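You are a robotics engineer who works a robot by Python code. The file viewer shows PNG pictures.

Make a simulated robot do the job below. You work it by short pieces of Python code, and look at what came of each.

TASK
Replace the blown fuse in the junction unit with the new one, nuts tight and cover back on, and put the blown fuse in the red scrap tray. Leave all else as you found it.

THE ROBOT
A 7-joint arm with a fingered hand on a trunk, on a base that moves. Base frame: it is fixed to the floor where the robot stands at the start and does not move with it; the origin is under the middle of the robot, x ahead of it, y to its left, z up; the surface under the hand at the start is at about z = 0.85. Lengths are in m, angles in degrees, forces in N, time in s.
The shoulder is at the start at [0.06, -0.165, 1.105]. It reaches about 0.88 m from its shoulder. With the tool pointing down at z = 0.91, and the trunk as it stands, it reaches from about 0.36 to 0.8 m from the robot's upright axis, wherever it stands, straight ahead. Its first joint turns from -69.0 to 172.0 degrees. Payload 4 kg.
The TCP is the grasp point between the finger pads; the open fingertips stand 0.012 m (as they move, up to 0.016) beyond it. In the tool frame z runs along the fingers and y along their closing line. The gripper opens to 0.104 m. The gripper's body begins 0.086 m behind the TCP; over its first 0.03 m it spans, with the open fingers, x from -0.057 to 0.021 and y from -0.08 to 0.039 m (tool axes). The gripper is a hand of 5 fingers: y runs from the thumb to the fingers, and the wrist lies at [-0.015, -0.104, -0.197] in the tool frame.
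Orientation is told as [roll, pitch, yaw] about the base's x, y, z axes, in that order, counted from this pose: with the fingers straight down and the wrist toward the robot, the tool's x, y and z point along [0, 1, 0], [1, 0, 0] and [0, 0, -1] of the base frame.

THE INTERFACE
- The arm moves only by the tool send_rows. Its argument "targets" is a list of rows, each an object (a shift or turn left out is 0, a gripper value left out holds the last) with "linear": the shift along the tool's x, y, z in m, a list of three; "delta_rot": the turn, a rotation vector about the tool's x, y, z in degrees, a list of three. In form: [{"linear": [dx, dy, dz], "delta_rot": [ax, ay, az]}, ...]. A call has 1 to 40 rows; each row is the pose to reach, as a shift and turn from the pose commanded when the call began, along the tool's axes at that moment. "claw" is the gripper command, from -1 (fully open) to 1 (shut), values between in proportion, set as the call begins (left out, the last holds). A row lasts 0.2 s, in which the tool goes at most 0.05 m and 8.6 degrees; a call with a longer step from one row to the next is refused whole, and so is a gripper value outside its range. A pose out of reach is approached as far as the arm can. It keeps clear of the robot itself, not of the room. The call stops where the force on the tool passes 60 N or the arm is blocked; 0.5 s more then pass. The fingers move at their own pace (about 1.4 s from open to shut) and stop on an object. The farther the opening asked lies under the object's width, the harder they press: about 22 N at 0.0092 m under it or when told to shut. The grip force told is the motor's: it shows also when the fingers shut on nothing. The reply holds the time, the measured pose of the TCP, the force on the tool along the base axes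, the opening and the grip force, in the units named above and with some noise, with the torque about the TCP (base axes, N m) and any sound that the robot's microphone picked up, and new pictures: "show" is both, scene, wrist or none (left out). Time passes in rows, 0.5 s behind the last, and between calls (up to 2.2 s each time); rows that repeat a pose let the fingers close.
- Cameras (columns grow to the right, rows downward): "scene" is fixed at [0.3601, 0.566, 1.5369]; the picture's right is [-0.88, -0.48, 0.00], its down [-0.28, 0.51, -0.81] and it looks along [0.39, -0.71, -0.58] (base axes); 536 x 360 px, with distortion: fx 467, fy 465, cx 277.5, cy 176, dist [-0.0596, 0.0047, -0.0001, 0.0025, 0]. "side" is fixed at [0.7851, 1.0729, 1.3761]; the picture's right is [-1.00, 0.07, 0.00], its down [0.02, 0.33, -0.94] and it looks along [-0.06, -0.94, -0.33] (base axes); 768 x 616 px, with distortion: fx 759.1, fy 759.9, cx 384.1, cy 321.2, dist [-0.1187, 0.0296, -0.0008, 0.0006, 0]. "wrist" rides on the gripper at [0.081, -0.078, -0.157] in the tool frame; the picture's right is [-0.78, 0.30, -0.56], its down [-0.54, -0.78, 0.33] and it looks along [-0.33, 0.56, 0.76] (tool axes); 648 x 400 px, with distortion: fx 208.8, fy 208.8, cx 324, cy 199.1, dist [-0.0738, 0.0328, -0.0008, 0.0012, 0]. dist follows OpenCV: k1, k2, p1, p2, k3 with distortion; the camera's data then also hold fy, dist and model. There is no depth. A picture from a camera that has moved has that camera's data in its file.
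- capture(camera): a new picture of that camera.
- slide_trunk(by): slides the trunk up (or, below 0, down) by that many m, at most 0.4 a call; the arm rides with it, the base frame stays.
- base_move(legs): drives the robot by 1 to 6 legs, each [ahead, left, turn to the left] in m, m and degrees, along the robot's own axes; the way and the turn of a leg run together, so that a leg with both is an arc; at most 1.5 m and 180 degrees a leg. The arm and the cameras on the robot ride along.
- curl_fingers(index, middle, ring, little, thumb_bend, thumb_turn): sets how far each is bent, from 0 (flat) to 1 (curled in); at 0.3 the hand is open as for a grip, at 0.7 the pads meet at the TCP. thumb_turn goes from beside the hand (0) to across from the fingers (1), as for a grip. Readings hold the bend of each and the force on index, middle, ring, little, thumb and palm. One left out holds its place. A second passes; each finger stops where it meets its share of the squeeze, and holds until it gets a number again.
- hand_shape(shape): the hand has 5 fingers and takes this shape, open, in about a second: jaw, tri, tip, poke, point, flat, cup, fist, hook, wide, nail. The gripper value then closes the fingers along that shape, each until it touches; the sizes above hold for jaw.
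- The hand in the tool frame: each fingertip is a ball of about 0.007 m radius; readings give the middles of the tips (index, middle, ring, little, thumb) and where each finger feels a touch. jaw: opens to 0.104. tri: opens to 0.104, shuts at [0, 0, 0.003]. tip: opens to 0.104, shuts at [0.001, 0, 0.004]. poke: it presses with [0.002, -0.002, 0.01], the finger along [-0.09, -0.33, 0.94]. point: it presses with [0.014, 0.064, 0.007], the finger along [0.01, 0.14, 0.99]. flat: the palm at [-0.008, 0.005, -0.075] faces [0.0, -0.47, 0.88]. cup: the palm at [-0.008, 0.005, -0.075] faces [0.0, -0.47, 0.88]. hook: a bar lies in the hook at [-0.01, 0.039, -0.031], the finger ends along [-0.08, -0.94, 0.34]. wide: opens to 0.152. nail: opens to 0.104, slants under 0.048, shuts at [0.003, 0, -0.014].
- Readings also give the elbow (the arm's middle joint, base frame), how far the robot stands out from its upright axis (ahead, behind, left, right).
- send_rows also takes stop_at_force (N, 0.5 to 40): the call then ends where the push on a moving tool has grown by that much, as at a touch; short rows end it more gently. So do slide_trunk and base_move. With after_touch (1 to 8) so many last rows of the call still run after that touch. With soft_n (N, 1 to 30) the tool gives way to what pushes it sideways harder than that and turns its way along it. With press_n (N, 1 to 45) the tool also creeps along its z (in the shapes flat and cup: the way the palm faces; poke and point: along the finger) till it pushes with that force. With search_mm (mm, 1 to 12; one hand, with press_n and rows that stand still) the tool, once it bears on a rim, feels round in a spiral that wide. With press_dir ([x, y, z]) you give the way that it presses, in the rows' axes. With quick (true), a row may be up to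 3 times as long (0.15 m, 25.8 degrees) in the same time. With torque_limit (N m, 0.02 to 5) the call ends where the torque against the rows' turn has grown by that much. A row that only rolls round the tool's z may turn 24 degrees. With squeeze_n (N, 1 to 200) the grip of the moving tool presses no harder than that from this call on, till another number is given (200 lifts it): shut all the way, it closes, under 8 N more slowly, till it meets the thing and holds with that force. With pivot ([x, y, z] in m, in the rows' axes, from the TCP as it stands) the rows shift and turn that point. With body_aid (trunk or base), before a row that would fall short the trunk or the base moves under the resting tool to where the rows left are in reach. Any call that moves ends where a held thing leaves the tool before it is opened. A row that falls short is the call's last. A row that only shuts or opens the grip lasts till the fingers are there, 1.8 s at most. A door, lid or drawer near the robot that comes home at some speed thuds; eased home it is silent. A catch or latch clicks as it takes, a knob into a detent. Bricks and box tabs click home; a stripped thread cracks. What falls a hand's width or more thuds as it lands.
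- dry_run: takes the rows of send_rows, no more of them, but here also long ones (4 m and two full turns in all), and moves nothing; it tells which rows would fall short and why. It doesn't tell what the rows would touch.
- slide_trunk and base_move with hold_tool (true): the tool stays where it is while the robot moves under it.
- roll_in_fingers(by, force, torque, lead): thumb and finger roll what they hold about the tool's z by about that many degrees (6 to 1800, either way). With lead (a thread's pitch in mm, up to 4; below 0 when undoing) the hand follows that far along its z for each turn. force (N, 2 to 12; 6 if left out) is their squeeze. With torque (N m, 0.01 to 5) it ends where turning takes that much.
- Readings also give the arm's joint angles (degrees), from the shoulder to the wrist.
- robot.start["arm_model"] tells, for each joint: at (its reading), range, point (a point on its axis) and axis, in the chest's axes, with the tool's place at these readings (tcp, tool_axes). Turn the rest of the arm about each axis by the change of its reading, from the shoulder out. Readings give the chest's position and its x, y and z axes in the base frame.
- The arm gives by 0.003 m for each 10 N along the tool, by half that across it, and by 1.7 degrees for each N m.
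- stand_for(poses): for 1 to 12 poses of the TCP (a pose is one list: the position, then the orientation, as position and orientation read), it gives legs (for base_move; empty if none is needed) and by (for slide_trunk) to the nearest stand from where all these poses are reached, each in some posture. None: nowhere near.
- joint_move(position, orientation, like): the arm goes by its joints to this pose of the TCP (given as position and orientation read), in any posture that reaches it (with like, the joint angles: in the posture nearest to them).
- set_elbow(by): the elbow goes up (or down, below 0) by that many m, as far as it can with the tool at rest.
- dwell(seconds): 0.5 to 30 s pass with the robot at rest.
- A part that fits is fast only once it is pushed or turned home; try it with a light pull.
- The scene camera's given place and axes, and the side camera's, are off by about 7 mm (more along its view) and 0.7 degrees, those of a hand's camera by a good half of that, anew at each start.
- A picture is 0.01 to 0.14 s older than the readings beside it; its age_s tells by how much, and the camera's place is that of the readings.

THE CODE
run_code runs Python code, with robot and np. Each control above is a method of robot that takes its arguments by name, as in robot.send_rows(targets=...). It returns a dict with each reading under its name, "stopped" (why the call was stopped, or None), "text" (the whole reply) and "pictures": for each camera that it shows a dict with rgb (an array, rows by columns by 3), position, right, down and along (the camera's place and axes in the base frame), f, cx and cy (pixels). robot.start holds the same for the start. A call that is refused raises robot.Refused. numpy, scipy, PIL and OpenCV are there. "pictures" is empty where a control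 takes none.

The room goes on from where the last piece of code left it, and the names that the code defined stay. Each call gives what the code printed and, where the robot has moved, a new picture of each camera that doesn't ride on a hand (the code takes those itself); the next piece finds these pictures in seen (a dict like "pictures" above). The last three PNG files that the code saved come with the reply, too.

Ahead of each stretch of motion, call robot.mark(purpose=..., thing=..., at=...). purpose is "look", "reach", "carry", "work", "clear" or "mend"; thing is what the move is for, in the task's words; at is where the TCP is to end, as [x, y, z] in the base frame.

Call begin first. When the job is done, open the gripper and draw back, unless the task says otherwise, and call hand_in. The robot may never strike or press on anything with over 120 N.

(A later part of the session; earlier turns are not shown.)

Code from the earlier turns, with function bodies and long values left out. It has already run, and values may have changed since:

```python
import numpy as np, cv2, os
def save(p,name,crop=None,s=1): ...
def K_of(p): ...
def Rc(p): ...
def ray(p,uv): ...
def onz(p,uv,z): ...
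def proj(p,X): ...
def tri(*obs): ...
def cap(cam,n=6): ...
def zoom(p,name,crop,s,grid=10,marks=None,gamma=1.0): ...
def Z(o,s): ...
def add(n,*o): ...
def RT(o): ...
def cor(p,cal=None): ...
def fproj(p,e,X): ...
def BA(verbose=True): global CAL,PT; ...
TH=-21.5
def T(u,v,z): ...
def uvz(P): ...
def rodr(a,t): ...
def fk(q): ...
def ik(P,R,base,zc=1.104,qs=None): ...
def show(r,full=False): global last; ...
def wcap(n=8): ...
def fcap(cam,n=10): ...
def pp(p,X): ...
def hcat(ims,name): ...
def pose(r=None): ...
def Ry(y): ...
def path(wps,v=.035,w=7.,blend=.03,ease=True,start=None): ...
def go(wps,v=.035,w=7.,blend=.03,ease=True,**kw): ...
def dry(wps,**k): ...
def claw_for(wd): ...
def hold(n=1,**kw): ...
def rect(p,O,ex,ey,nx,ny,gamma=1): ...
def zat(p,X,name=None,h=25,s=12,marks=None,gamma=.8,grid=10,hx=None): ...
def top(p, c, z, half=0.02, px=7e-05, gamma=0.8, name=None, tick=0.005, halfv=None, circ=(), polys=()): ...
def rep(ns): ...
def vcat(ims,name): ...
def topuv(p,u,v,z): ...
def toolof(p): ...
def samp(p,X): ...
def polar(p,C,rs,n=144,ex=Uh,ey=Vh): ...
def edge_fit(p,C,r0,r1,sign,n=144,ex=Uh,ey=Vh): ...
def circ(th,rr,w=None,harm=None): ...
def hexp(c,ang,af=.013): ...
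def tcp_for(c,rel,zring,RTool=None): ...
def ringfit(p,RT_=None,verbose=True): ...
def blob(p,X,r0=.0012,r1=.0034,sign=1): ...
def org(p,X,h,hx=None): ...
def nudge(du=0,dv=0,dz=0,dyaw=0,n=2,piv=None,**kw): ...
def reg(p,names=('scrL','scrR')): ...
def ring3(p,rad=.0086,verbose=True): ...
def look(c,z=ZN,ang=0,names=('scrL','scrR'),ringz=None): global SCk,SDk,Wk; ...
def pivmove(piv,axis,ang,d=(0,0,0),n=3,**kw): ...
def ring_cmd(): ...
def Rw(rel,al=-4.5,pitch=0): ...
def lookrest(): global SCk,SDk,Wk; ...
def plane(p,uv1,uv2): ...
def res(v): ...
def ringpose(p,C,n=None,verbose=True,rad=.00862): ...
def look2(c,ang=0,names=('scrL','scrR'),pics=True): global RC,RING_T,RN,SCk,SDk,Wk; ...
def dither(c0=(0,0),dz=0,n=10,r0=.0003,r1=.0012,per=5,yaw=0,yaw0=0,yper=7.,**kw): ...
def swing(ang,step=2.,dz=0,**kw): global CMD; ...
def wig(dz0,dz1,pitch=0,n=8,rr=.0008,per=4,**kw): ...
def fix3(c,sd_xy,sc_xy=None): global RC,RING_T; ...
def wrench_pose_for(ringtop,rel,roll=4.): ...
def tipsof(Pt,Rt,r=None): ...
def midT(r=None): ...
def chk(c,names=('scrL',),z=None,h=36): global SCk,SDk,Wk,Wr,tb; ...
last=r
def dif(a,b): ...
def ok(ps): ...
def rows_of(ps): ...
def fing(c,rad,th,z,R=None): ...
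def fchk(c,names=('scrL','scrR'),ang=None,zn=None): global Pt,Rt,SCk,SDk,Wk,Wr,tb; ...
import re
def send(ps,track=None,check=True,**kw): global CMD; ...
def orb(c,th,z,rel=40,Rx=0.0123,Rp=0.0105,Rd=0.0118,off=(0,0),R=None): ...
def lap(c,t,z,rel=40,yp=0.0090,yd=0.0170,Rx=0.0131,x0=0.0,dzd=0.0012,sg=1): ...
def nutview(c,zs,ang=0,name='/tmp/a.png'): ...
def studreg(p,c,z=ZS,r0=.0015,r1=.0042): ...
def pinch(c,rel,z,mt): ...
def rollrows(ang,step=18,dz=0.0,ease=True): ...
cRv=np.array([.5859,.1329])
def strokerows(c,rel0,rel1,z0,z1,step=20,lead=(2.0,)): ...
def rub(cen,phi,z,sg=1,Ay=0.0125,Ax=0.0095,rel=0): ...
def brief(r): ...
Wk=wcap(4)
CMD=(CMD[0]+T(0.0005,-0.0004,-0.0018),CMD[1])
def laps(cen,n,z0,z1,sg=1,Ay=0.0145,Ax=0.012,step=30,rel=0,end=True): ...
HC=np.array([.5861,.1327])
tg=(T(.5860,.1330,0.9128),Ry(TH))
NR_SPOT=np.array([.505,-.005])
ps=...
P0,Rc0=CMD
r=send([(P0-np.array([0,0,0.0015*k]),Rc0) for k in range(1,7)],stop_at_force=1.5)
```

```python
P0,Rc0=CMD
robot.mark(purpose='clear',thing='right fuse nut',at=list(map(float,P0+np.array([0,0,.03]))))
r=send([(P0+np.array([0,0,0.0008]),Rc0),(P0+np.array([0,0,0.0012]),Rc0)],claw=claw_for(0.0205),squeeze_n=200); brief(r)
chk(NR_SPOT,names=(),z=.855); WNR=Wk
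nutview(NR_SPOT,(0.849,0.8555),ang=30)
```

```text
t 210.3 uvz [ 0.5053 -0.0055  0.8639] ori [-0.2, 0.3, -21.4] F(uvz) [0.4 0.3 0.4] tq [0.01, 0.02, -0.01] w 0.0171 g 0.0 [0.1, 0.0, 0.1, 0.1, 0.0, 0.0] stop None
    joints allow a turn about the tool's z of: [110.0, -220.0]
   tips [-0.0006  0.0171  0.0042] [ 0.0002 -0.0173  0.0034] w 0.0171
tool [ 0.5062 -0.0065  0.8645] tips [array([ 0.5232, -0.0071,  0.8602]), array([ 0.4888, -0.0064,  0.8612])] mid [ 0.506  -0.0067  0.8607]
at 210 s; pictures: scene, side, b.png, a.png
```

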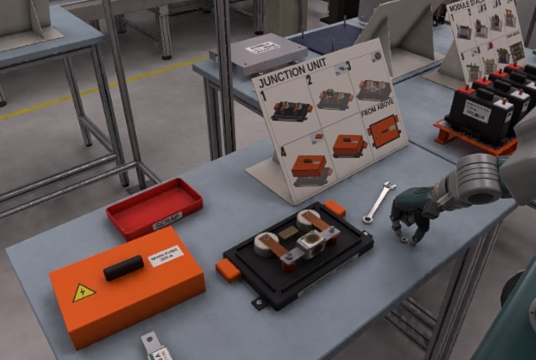

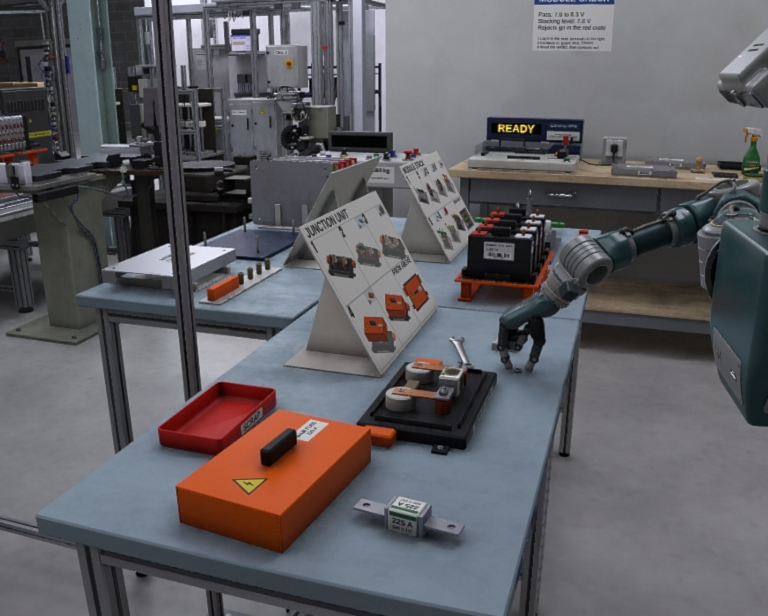

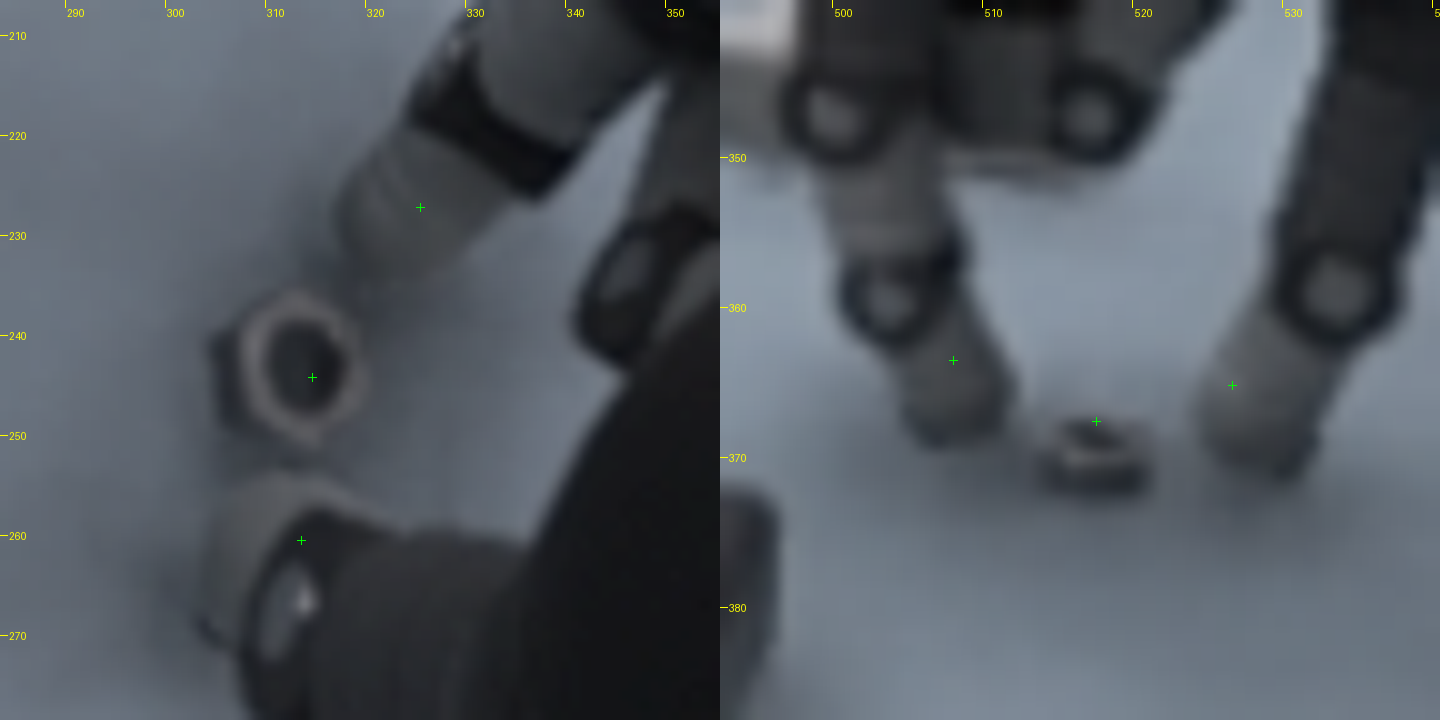

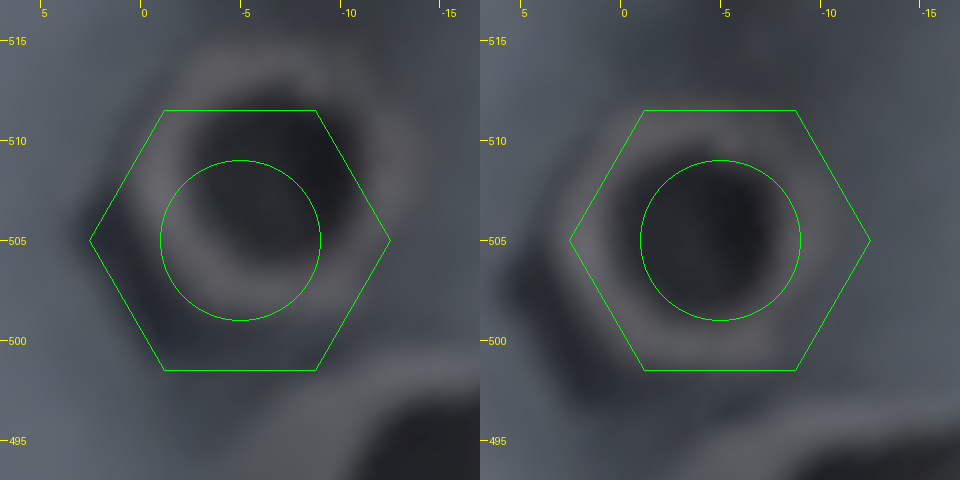

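```python
NR_SPOT=np.array([.5048,-.0035])
cLv=np.array([.5860,.2455])
P0,Rc0=CMD
tg=(T(cLv[0]+.0004,cLv[1],0.9195),Ry(TH))
ps=path([(T(.507,0.0,.895),Ry(TH)),(T(.545,.075,.940),Ry(TH)),(T(.584,.225,.942),Ry(TH)),tg],v=0.04,blend=0.018)
print(len(ps),[uvz(p[0]).round(3) for p in ps])
robot.mark(purpose='reach',thing='left fuse nut',at=list(map(float,T(*cLv,.9138))))
r=send(ps); brief(r)
chk(cLv,names=('scrL',)); print(uvz(CMD[0]),last['joint angles']); nutview(cLv,(0.899,0.9055,0.911),ang=17)
```

```text
9 [array([ 0.507, -0.   ,  0.885]), array([0.519, 0.024, 0.909]), array([0.535, 0.055, 0.928]), array([0.548, 0.088, 0.94 ]), array([0.558, 0.126, 0.941]), array([0.568, 0.164, 0.941]), array([0.578, 0.201, 0.942]), array([0.585, 0.235, 0.931]), array([0.586, 0.246, 0.919])]
t 212.5 uvz [0.5887 0.2448 0.9178] ori [-0.3, 0.4, -21.4] F(uvz) [ 0.1 -0.1 -0.9] tq [-0.02, 0.02, -0.02] w 0.0171 g 0.0 [0.0, 0.0, 0.1, 0.1, 0.1, 0.1] stop None
    joints allow a turn about the tool's z of: [90.0, -240.0]
   tips [-0.0006  0.0171  0.0042] [ 0.0002 -0.0173  0.0034] w 0.0171
  scrL [ 0.95 -0.71] 2.0
tool [0.5882 0.2449 0.918 ] tips [array([0.6053, 0.2443, 0.9137]), array([0.5709, 0.2451, 0.9147])] mid [0.5881 0.2447 0.9142]
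[0.5864 0.2455 0.9195] [80.7, 54.5, -81.7, 130.7, 49.8, -90.1, 82.8]
at 213 s; pictures: scene, side, b.png, a.png
```

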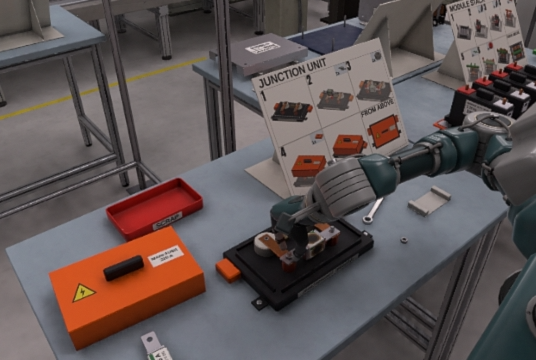

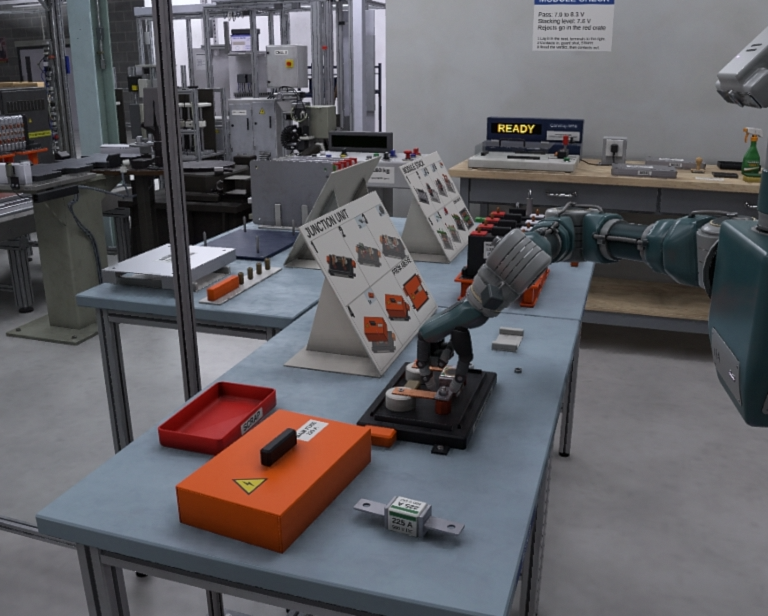

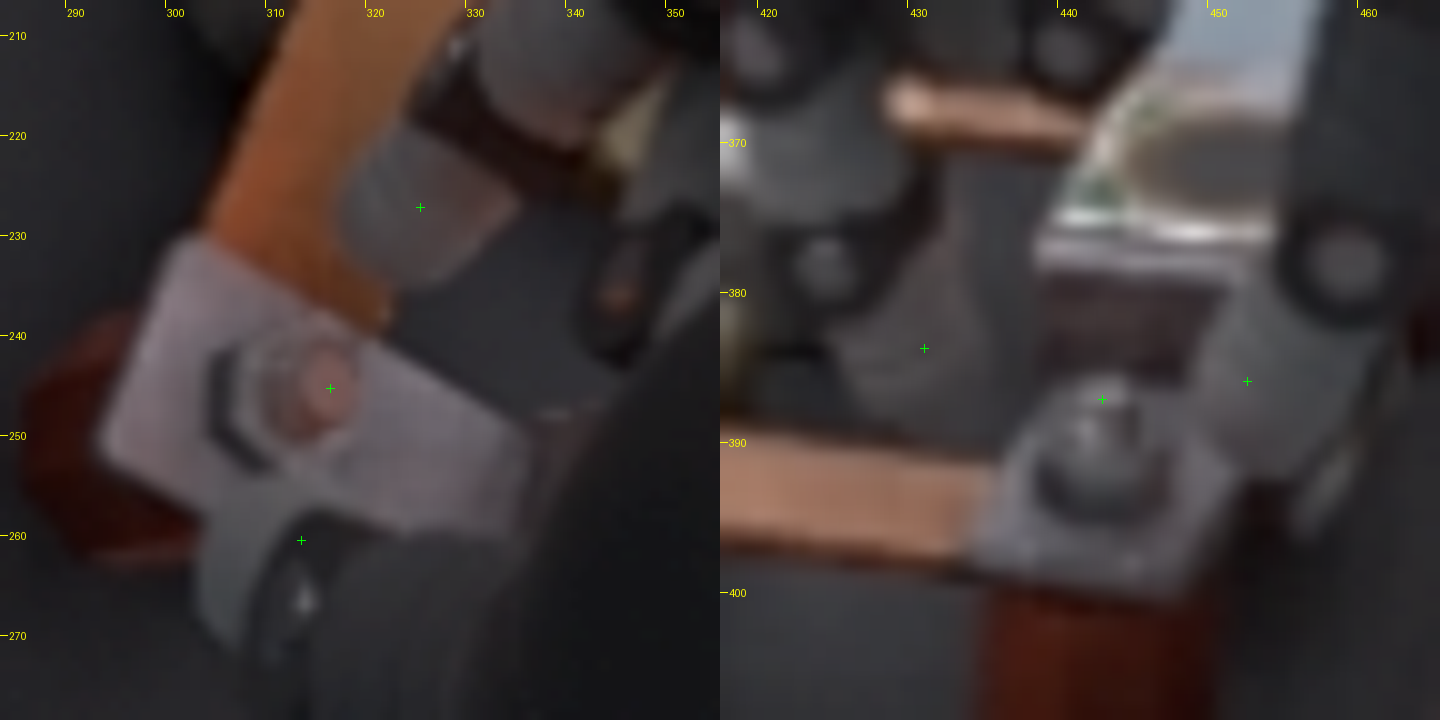

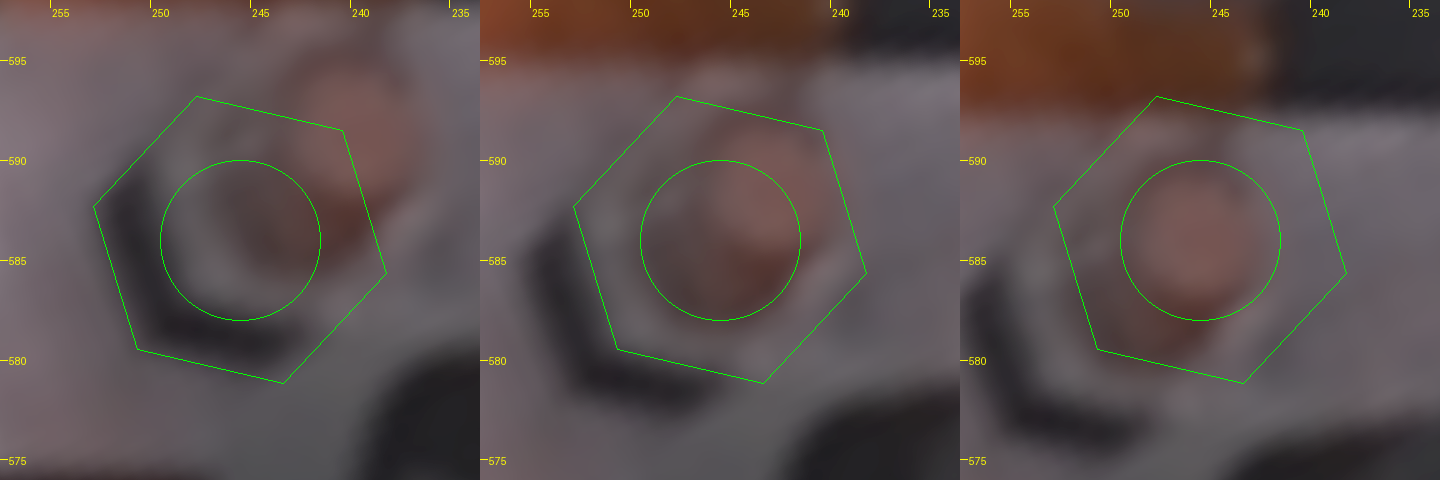

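```python
CMD=(T(.5884,.2449,.9183),CMD[1])
HL=np.array([.5866,.2452])
ps=[(T(HL[0],HL[1]-.003,.9145),Ry(TH))]+laps(HL,3,0.9130,0.9134,Ax=0.0105)
print(len(ps))
robot.mark(purpose='work',thing='left fuse nut',at=list(map(float,T(*HL,.9134))))
r=send(ps); brief(r)
chk(cLv,names=('scrL',)); print(uvz(CMD[0])); nutview(cLv,(0.9055,0.908,0.911),ang=17)
```

```text
39
t 220.8 uvz [0.5846 0.2454 0.9138] ori [-0.3, 0.4, -21.4] F(uvz) [ 0.1 -0.4  0.4] tq [-0.01, -0.01, -0.03] w 0.0193 g 0.0 [0.0, 0.0, 0.0, 0.0, 0.0, 0.0] stop None
    joints allow a turn about the tool's z of: [90.0, -240.0]
   tips [0.0001 0.0172 0.0035] [ 0.0001 -0.0163  0.0033] w 0.0193
  scrL [ 1.55 -1.06] 2.05
tool [0.584  0.2467 0.9144] tips [array([0.6012, 0.2468, 0.9108]), array([0.5677, 0.2467, 0.9112])] mid [0.5844 0.2468 0.911 ]
[0.5866 0.2452 0.9134]
at 221 s; pictures: scene, side, b.png, a.png
```

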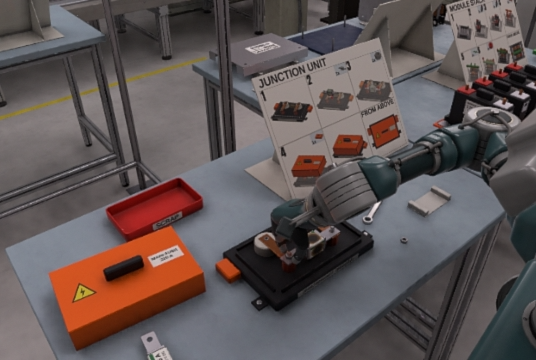

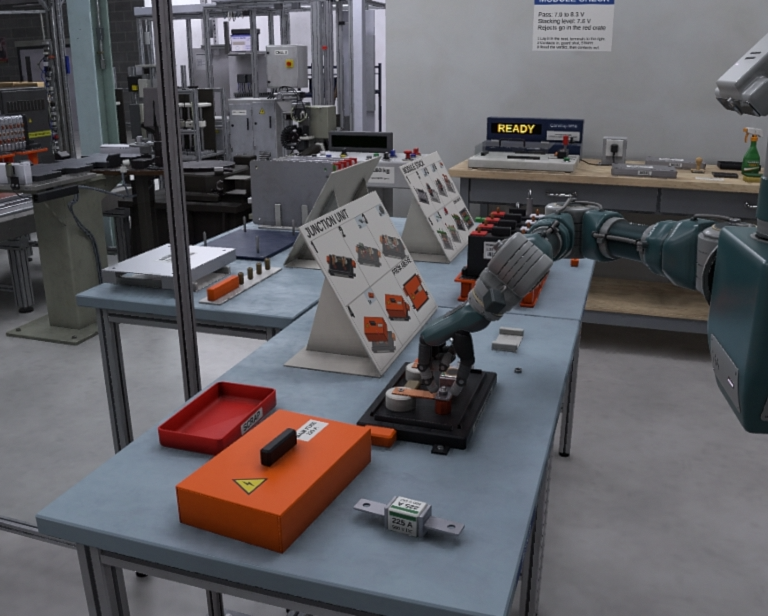

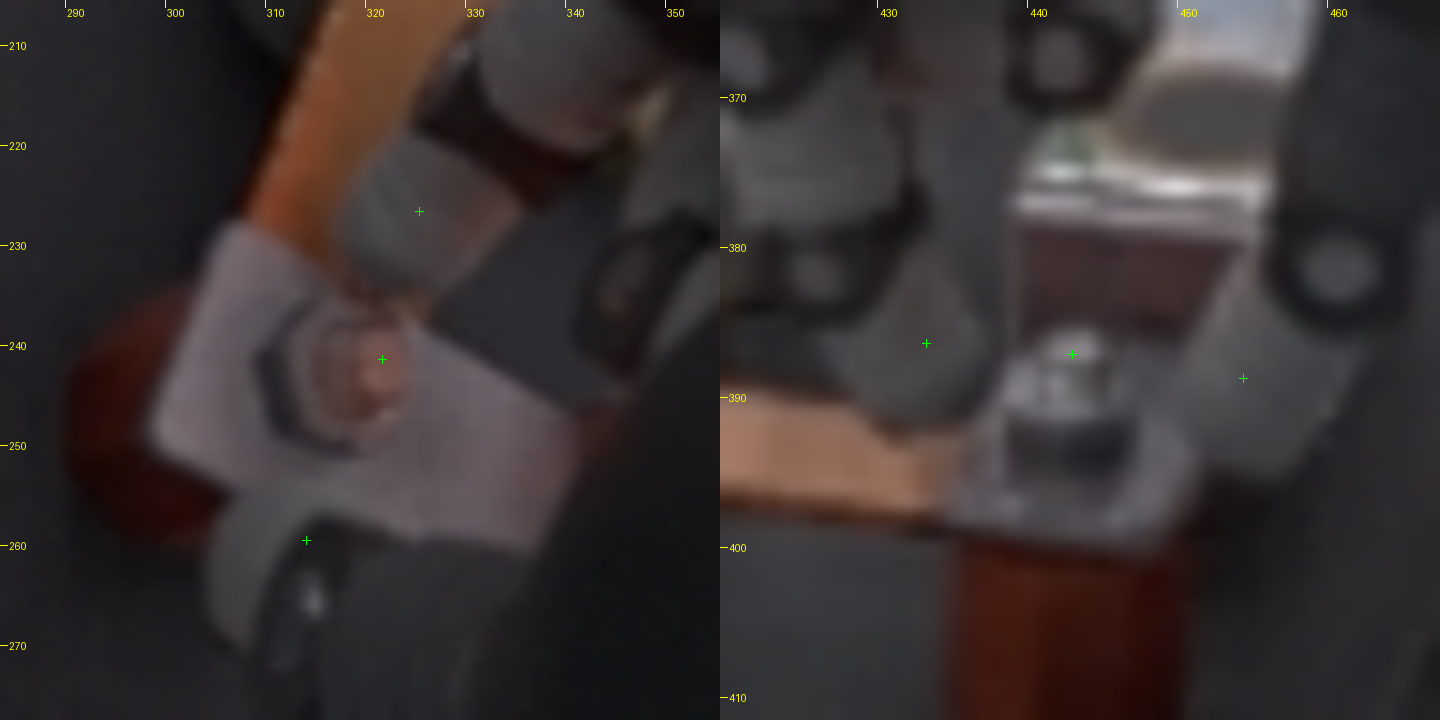

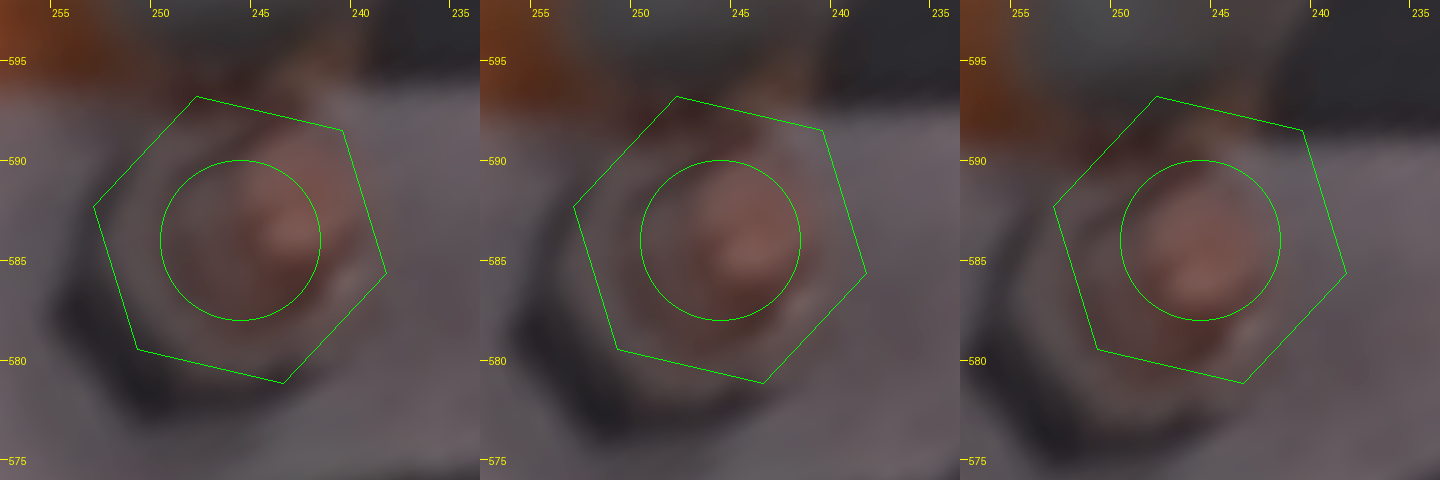

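```python
CMD=(CMD[0]+T(-0.001,0.0002,0.0006),CMD[1])
def touchrel(r,c):
    P,R=pose(r)
    m=re.search(r'touch: \[(.*)\]\n',r['text']+'\n')
    tc=r.get('touch')
    if tc is None: print('   no touch'); return
    for nm,t in zip(('index','middle','ring','little','thumb'),tc):
        if isinstance(t,(list,tuple)):
            q=uvz(P+R@np.array(t,float)); d=(q[:2]-c)*1000
            print('   ',nm,'touch rel',d.round(1),'R %.1f z %.4f'%(np.hypot(*d),q[2]))
ZT=0.9124
r=send([(T(HL[0],HL[1]-.005,ZT),Ry(TH))]+[rub(HL,p,ZT,Ay=.0125,Ax=.0105) for p in (0,30,60,90)]); brief(r); touchrel(r,HL)
SDk=fcap('side',4); A1=zat(SDk,T(*cLv,.91),h=16,s=16)
r=send([rub(HL,p,ZT,Ay=.0125,Ax=.0105) for p in range(120,271,30)]); brief(r); touchrel(r,HL)
SDk=fcap('side',4); A2=zat(SDk,T(*cLv,.91),h=16,s=16)
hcat([A1,A2],'/tmp/a.png')
```

```text
t 222.3 uvz [0.5755 0.2448 0.9134] ori [-0.3, 0.2, -21.6] F(uvz) [ 4.  -3.1  1.7] tq [-0.06, -0.04, -0.05] w 0.0214 g 0.0 [5.2, 0.0, 0.0, 0.0, 0.0, 0.0] stop None
    touch: [[0.0004, 0.0182, 0.0045], -, -, -, -] | joints allow a turn about the tool's z of: [90.0, -250.0]
   tips [-0.0007  0.0226  0.0045] [-0.0001 -0.0179  0.0031] w 0.0214
    index touch rel [ 7.1 -0.1] R 7.1 z 0.9088
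t 224.0 uvz [0.5967 0.25   0.9127] ori [0.0, 0.5, -21.3] F(uvz) [-3.1  4.4  1.2] tq [0.04, 0.05, -0.09] w 0.0204 g 0.1 [0.0, 0.1, 0.0, 0.0, 6.1, 0.0] stop None
    touch: [-, -, -, -, [0.0005, -0.0174, 0.0044]] | joints allow a turn about the tool's z of: [90.0, -240.0]
   tips [-0.0014  0.0155  0.0042] [ 0.0047 -0.0209  0.0041] w 0.0204
    thumb touch rel [-7.3  5.2] R 9.0 z 0.9085
at 224 s; pictures: scene, side, a.png
```

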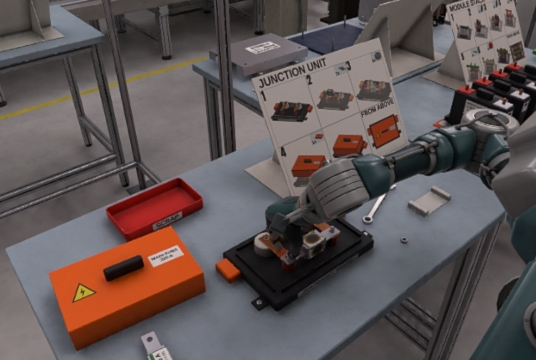

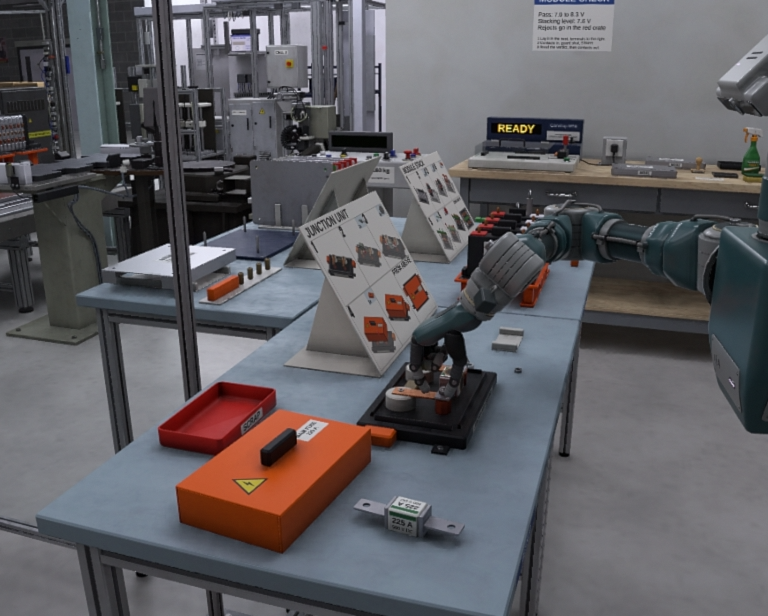

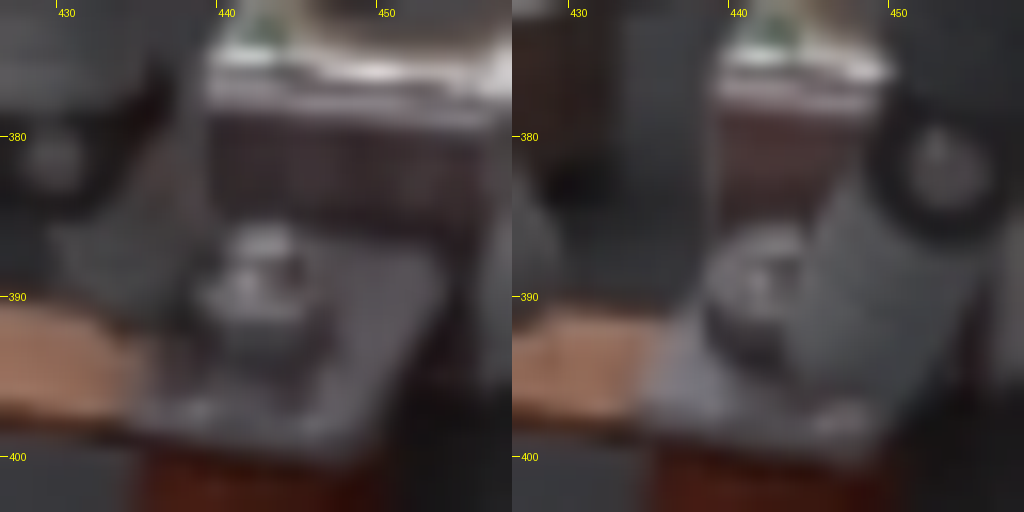

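```python
ps=[rub(HL,p,ZT+0.0002*(p-270)/360,Ay=0.0155,Ax=0.0105) for p in range(300,360*4+1,30)]
ps+=[(T(HL[0],HL[1],uvz(ps[-1][0])[2]),Ry(TH))]
r=send(ps); brief(r)
chk(cLv,names=('scrL',)); print(uvz(CMD[0])); nutview(cLv,(0.9055,0.908,0.911),ang=17)
```

```text
t 232.6 uvz [0.587  0.2466 0.9123] ori [-0.2, 0.4, -21.3] F(uvz) [ 0.7  0.2 -0.7] tq [0.02, 0.02, 0.03] w 0.0211 g 0.1 [0.1, 0.1, 0.0, 0.0, 0.0, 0.0] stop None
    joints allow a turn about the tool's z of: [90.0, -240.0]
   tips [-0.0014  0.0155  0.0042] [-0.0002 -0.0179  0.0024] w 0.0211
  scrL [-0.44 -0.97] 1.98
tool [0.5869 0.2464 0.913 ] tips [array([0.6024, 0.245 , 0.9087]), array([0.569 , 0.2462, 0.9107])] mid [0.5857 0.2456 0.9097]
[0.5866  0.2452  0.91305]
at 233 s; pictures: scene, side, b.png, a.png
```

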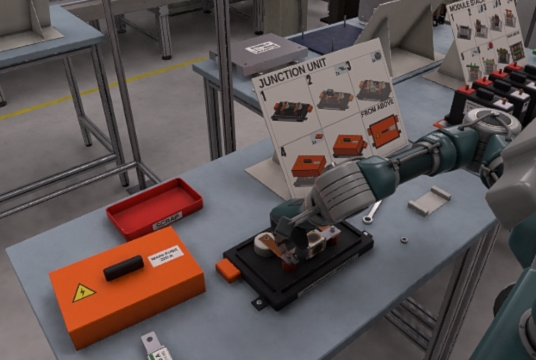

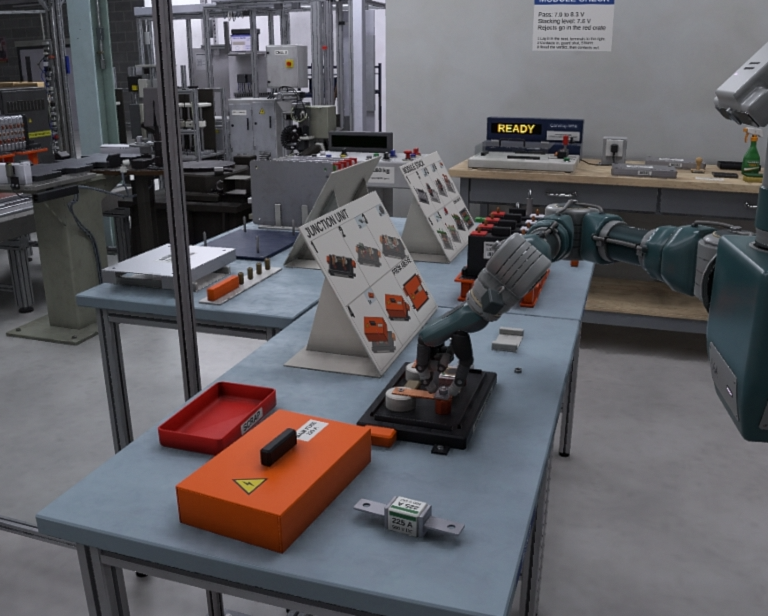

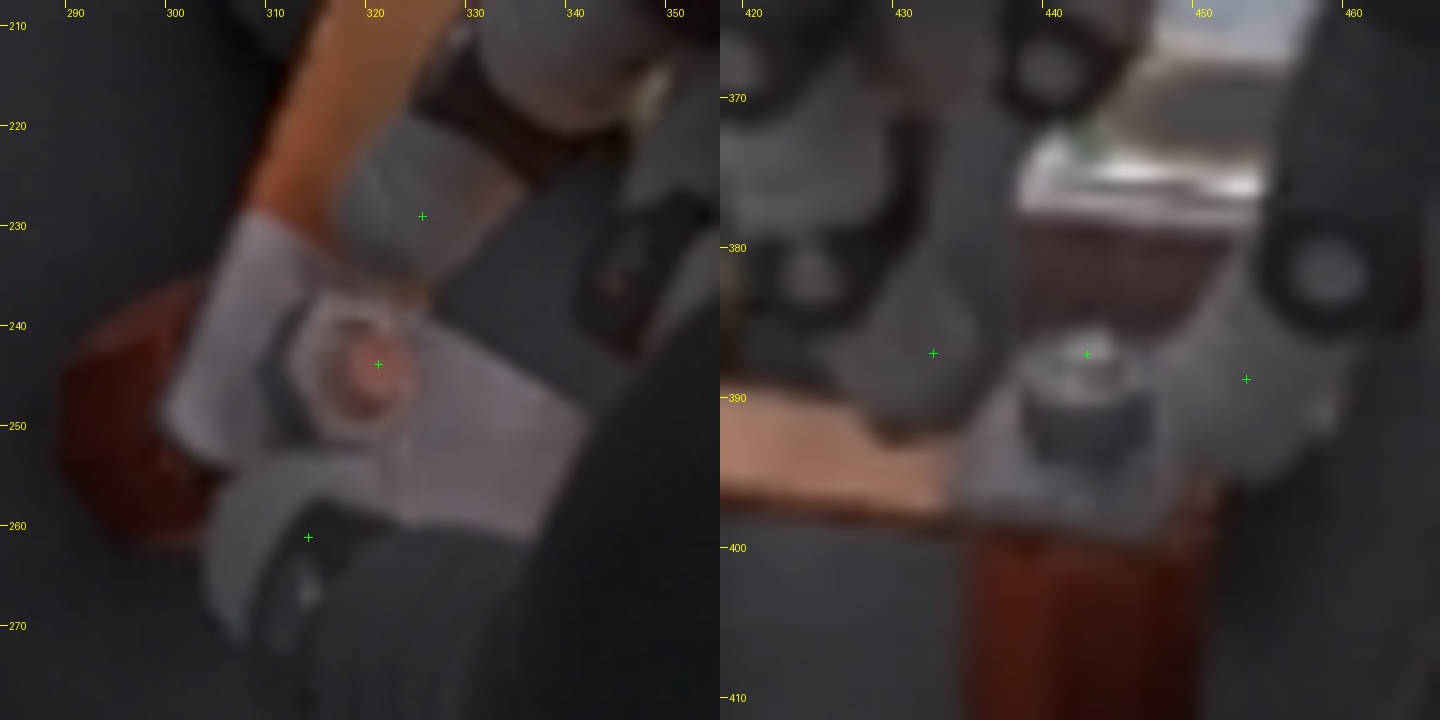

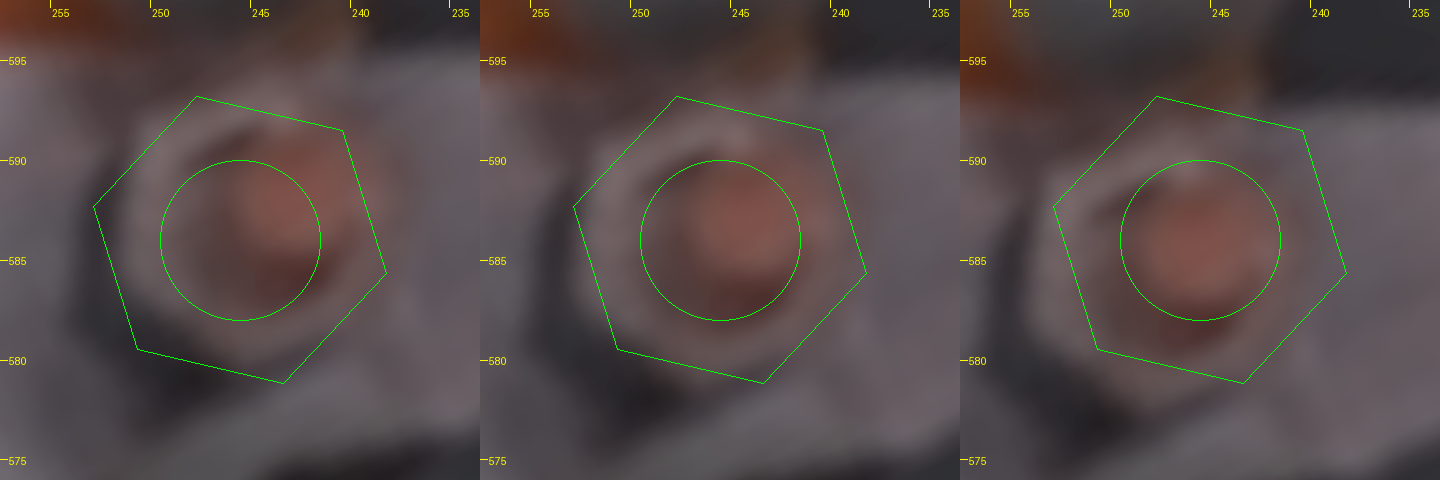

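```python
ps=laps(HL,3,0.9130,0.9134,Ay=0.0155,Ax=0.0115)
r=send(ps); brief(r)
chk(cLv,names=('scrL',)); print(uvz(CMD[0])); nutview(cLv,(0.908,0.9095,0.911),ang=17)
```

```text
t 240.7 uvz [0.586  0.2451 0.913 ] ori [-0.2, 0.4, -21.3] F(uvz) [-0.5  0.  -0.6] tq [0.03, -0.03, -0.01] w 0.0192 g 0.1 [0.0, 0.1, 0.0, 0.0, 0.0, 0.0] stop None
    joints allow a turn about the tool's z of: [90.0, -240.0]
   tips [0.001  0.0172 0.004 ] [-0.0003 -0.0183  0.0029] w 0.0192
  scrL [ 0.68 -0.45] 1.99
tool [0.5861 0.2462 0.9134] tips [array([0.6033, 0.2473, 0.9093]), array([0.5678, 0.2458, 0.9106])] mid [0.5855 0.2465 0.91  ]
[0.5866 0.2452 0.9134]
at 241 s; pictures: scene, side, b.png, a.png
```

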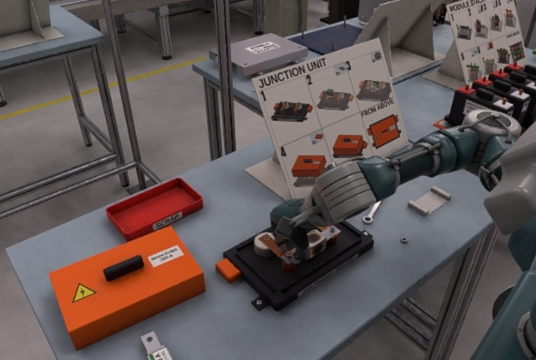

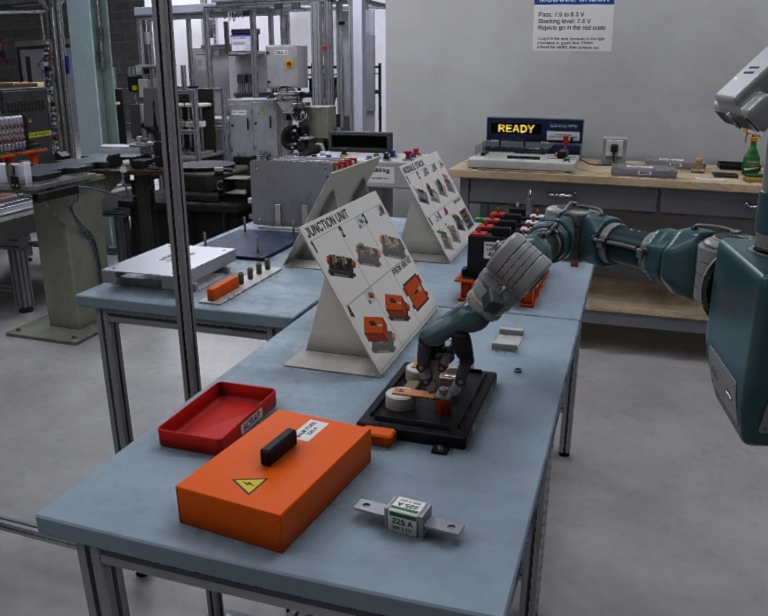

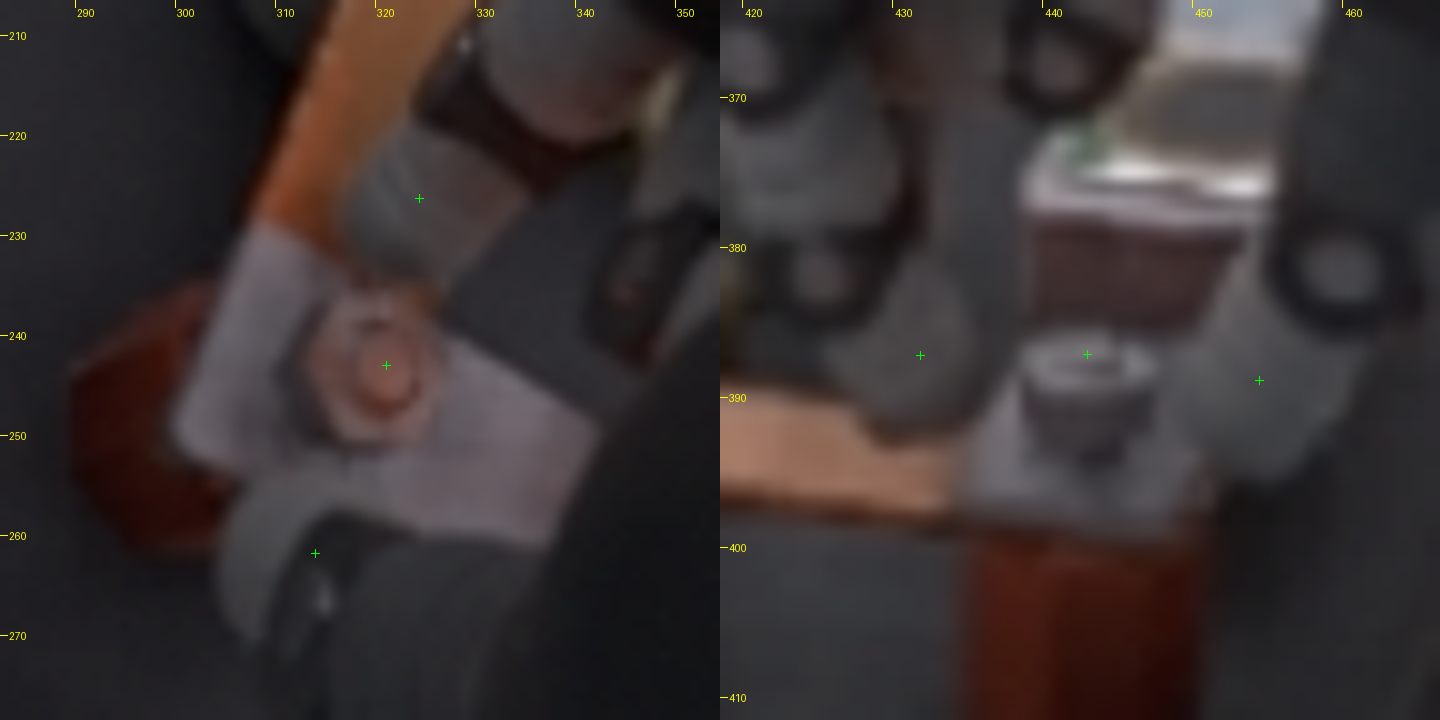

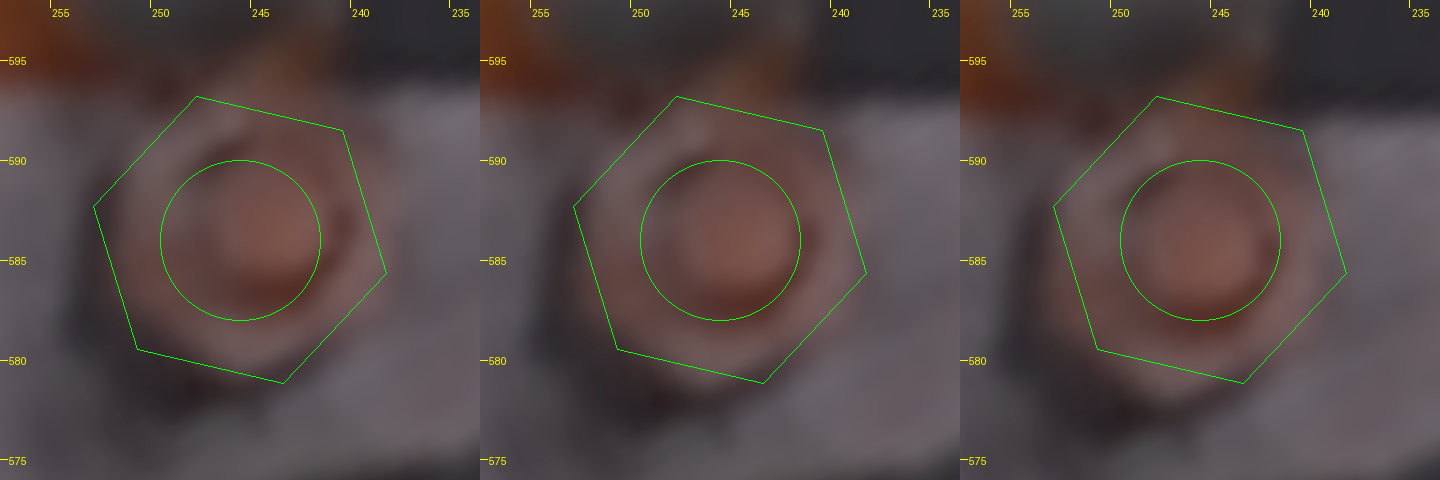

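```python
ps=laps(HL,2,0.9134,0.9134,Ay=0.0150,Ax=0.0115)
ps[-1]=(T(.5866,.2448,.9132),Ry(TH))
r=send(ps); brief(r)
chk(cLv,names=('scrL',)); nutview(cLv,(0.9095,0.911),ang=17)
```

```text
t 246.5 uvz [0.5856 0.2448 0.9126] ori [-0.2, 0.4, -21.3] F(uvz) [-0.6  0.5  0. ] tq [-0.03, 0.02, -0.01] w 0.0201 g 0.0 [0.1, 0.0, 0.0, 0.1, 0.0, 0.0] stop None
    joints allow a turn about the tool's z of: [90.0, -240.0]
   tips [0.0002 0.0154 0.0042] [-0.0007 -0.0182  0.0026] w 0.0201
  scrL [ 0.76 -0.44] 1.96
tool [0.5856 0.2458 0.913 ] tips [array([0.601 , 0.2461, 0.9087]), array([0.5674, 0.2451, 0.9105])] mid [0.5842 0.2456 0.9096]
at 247 s; pictures: scene, side, b.png, a.png
```

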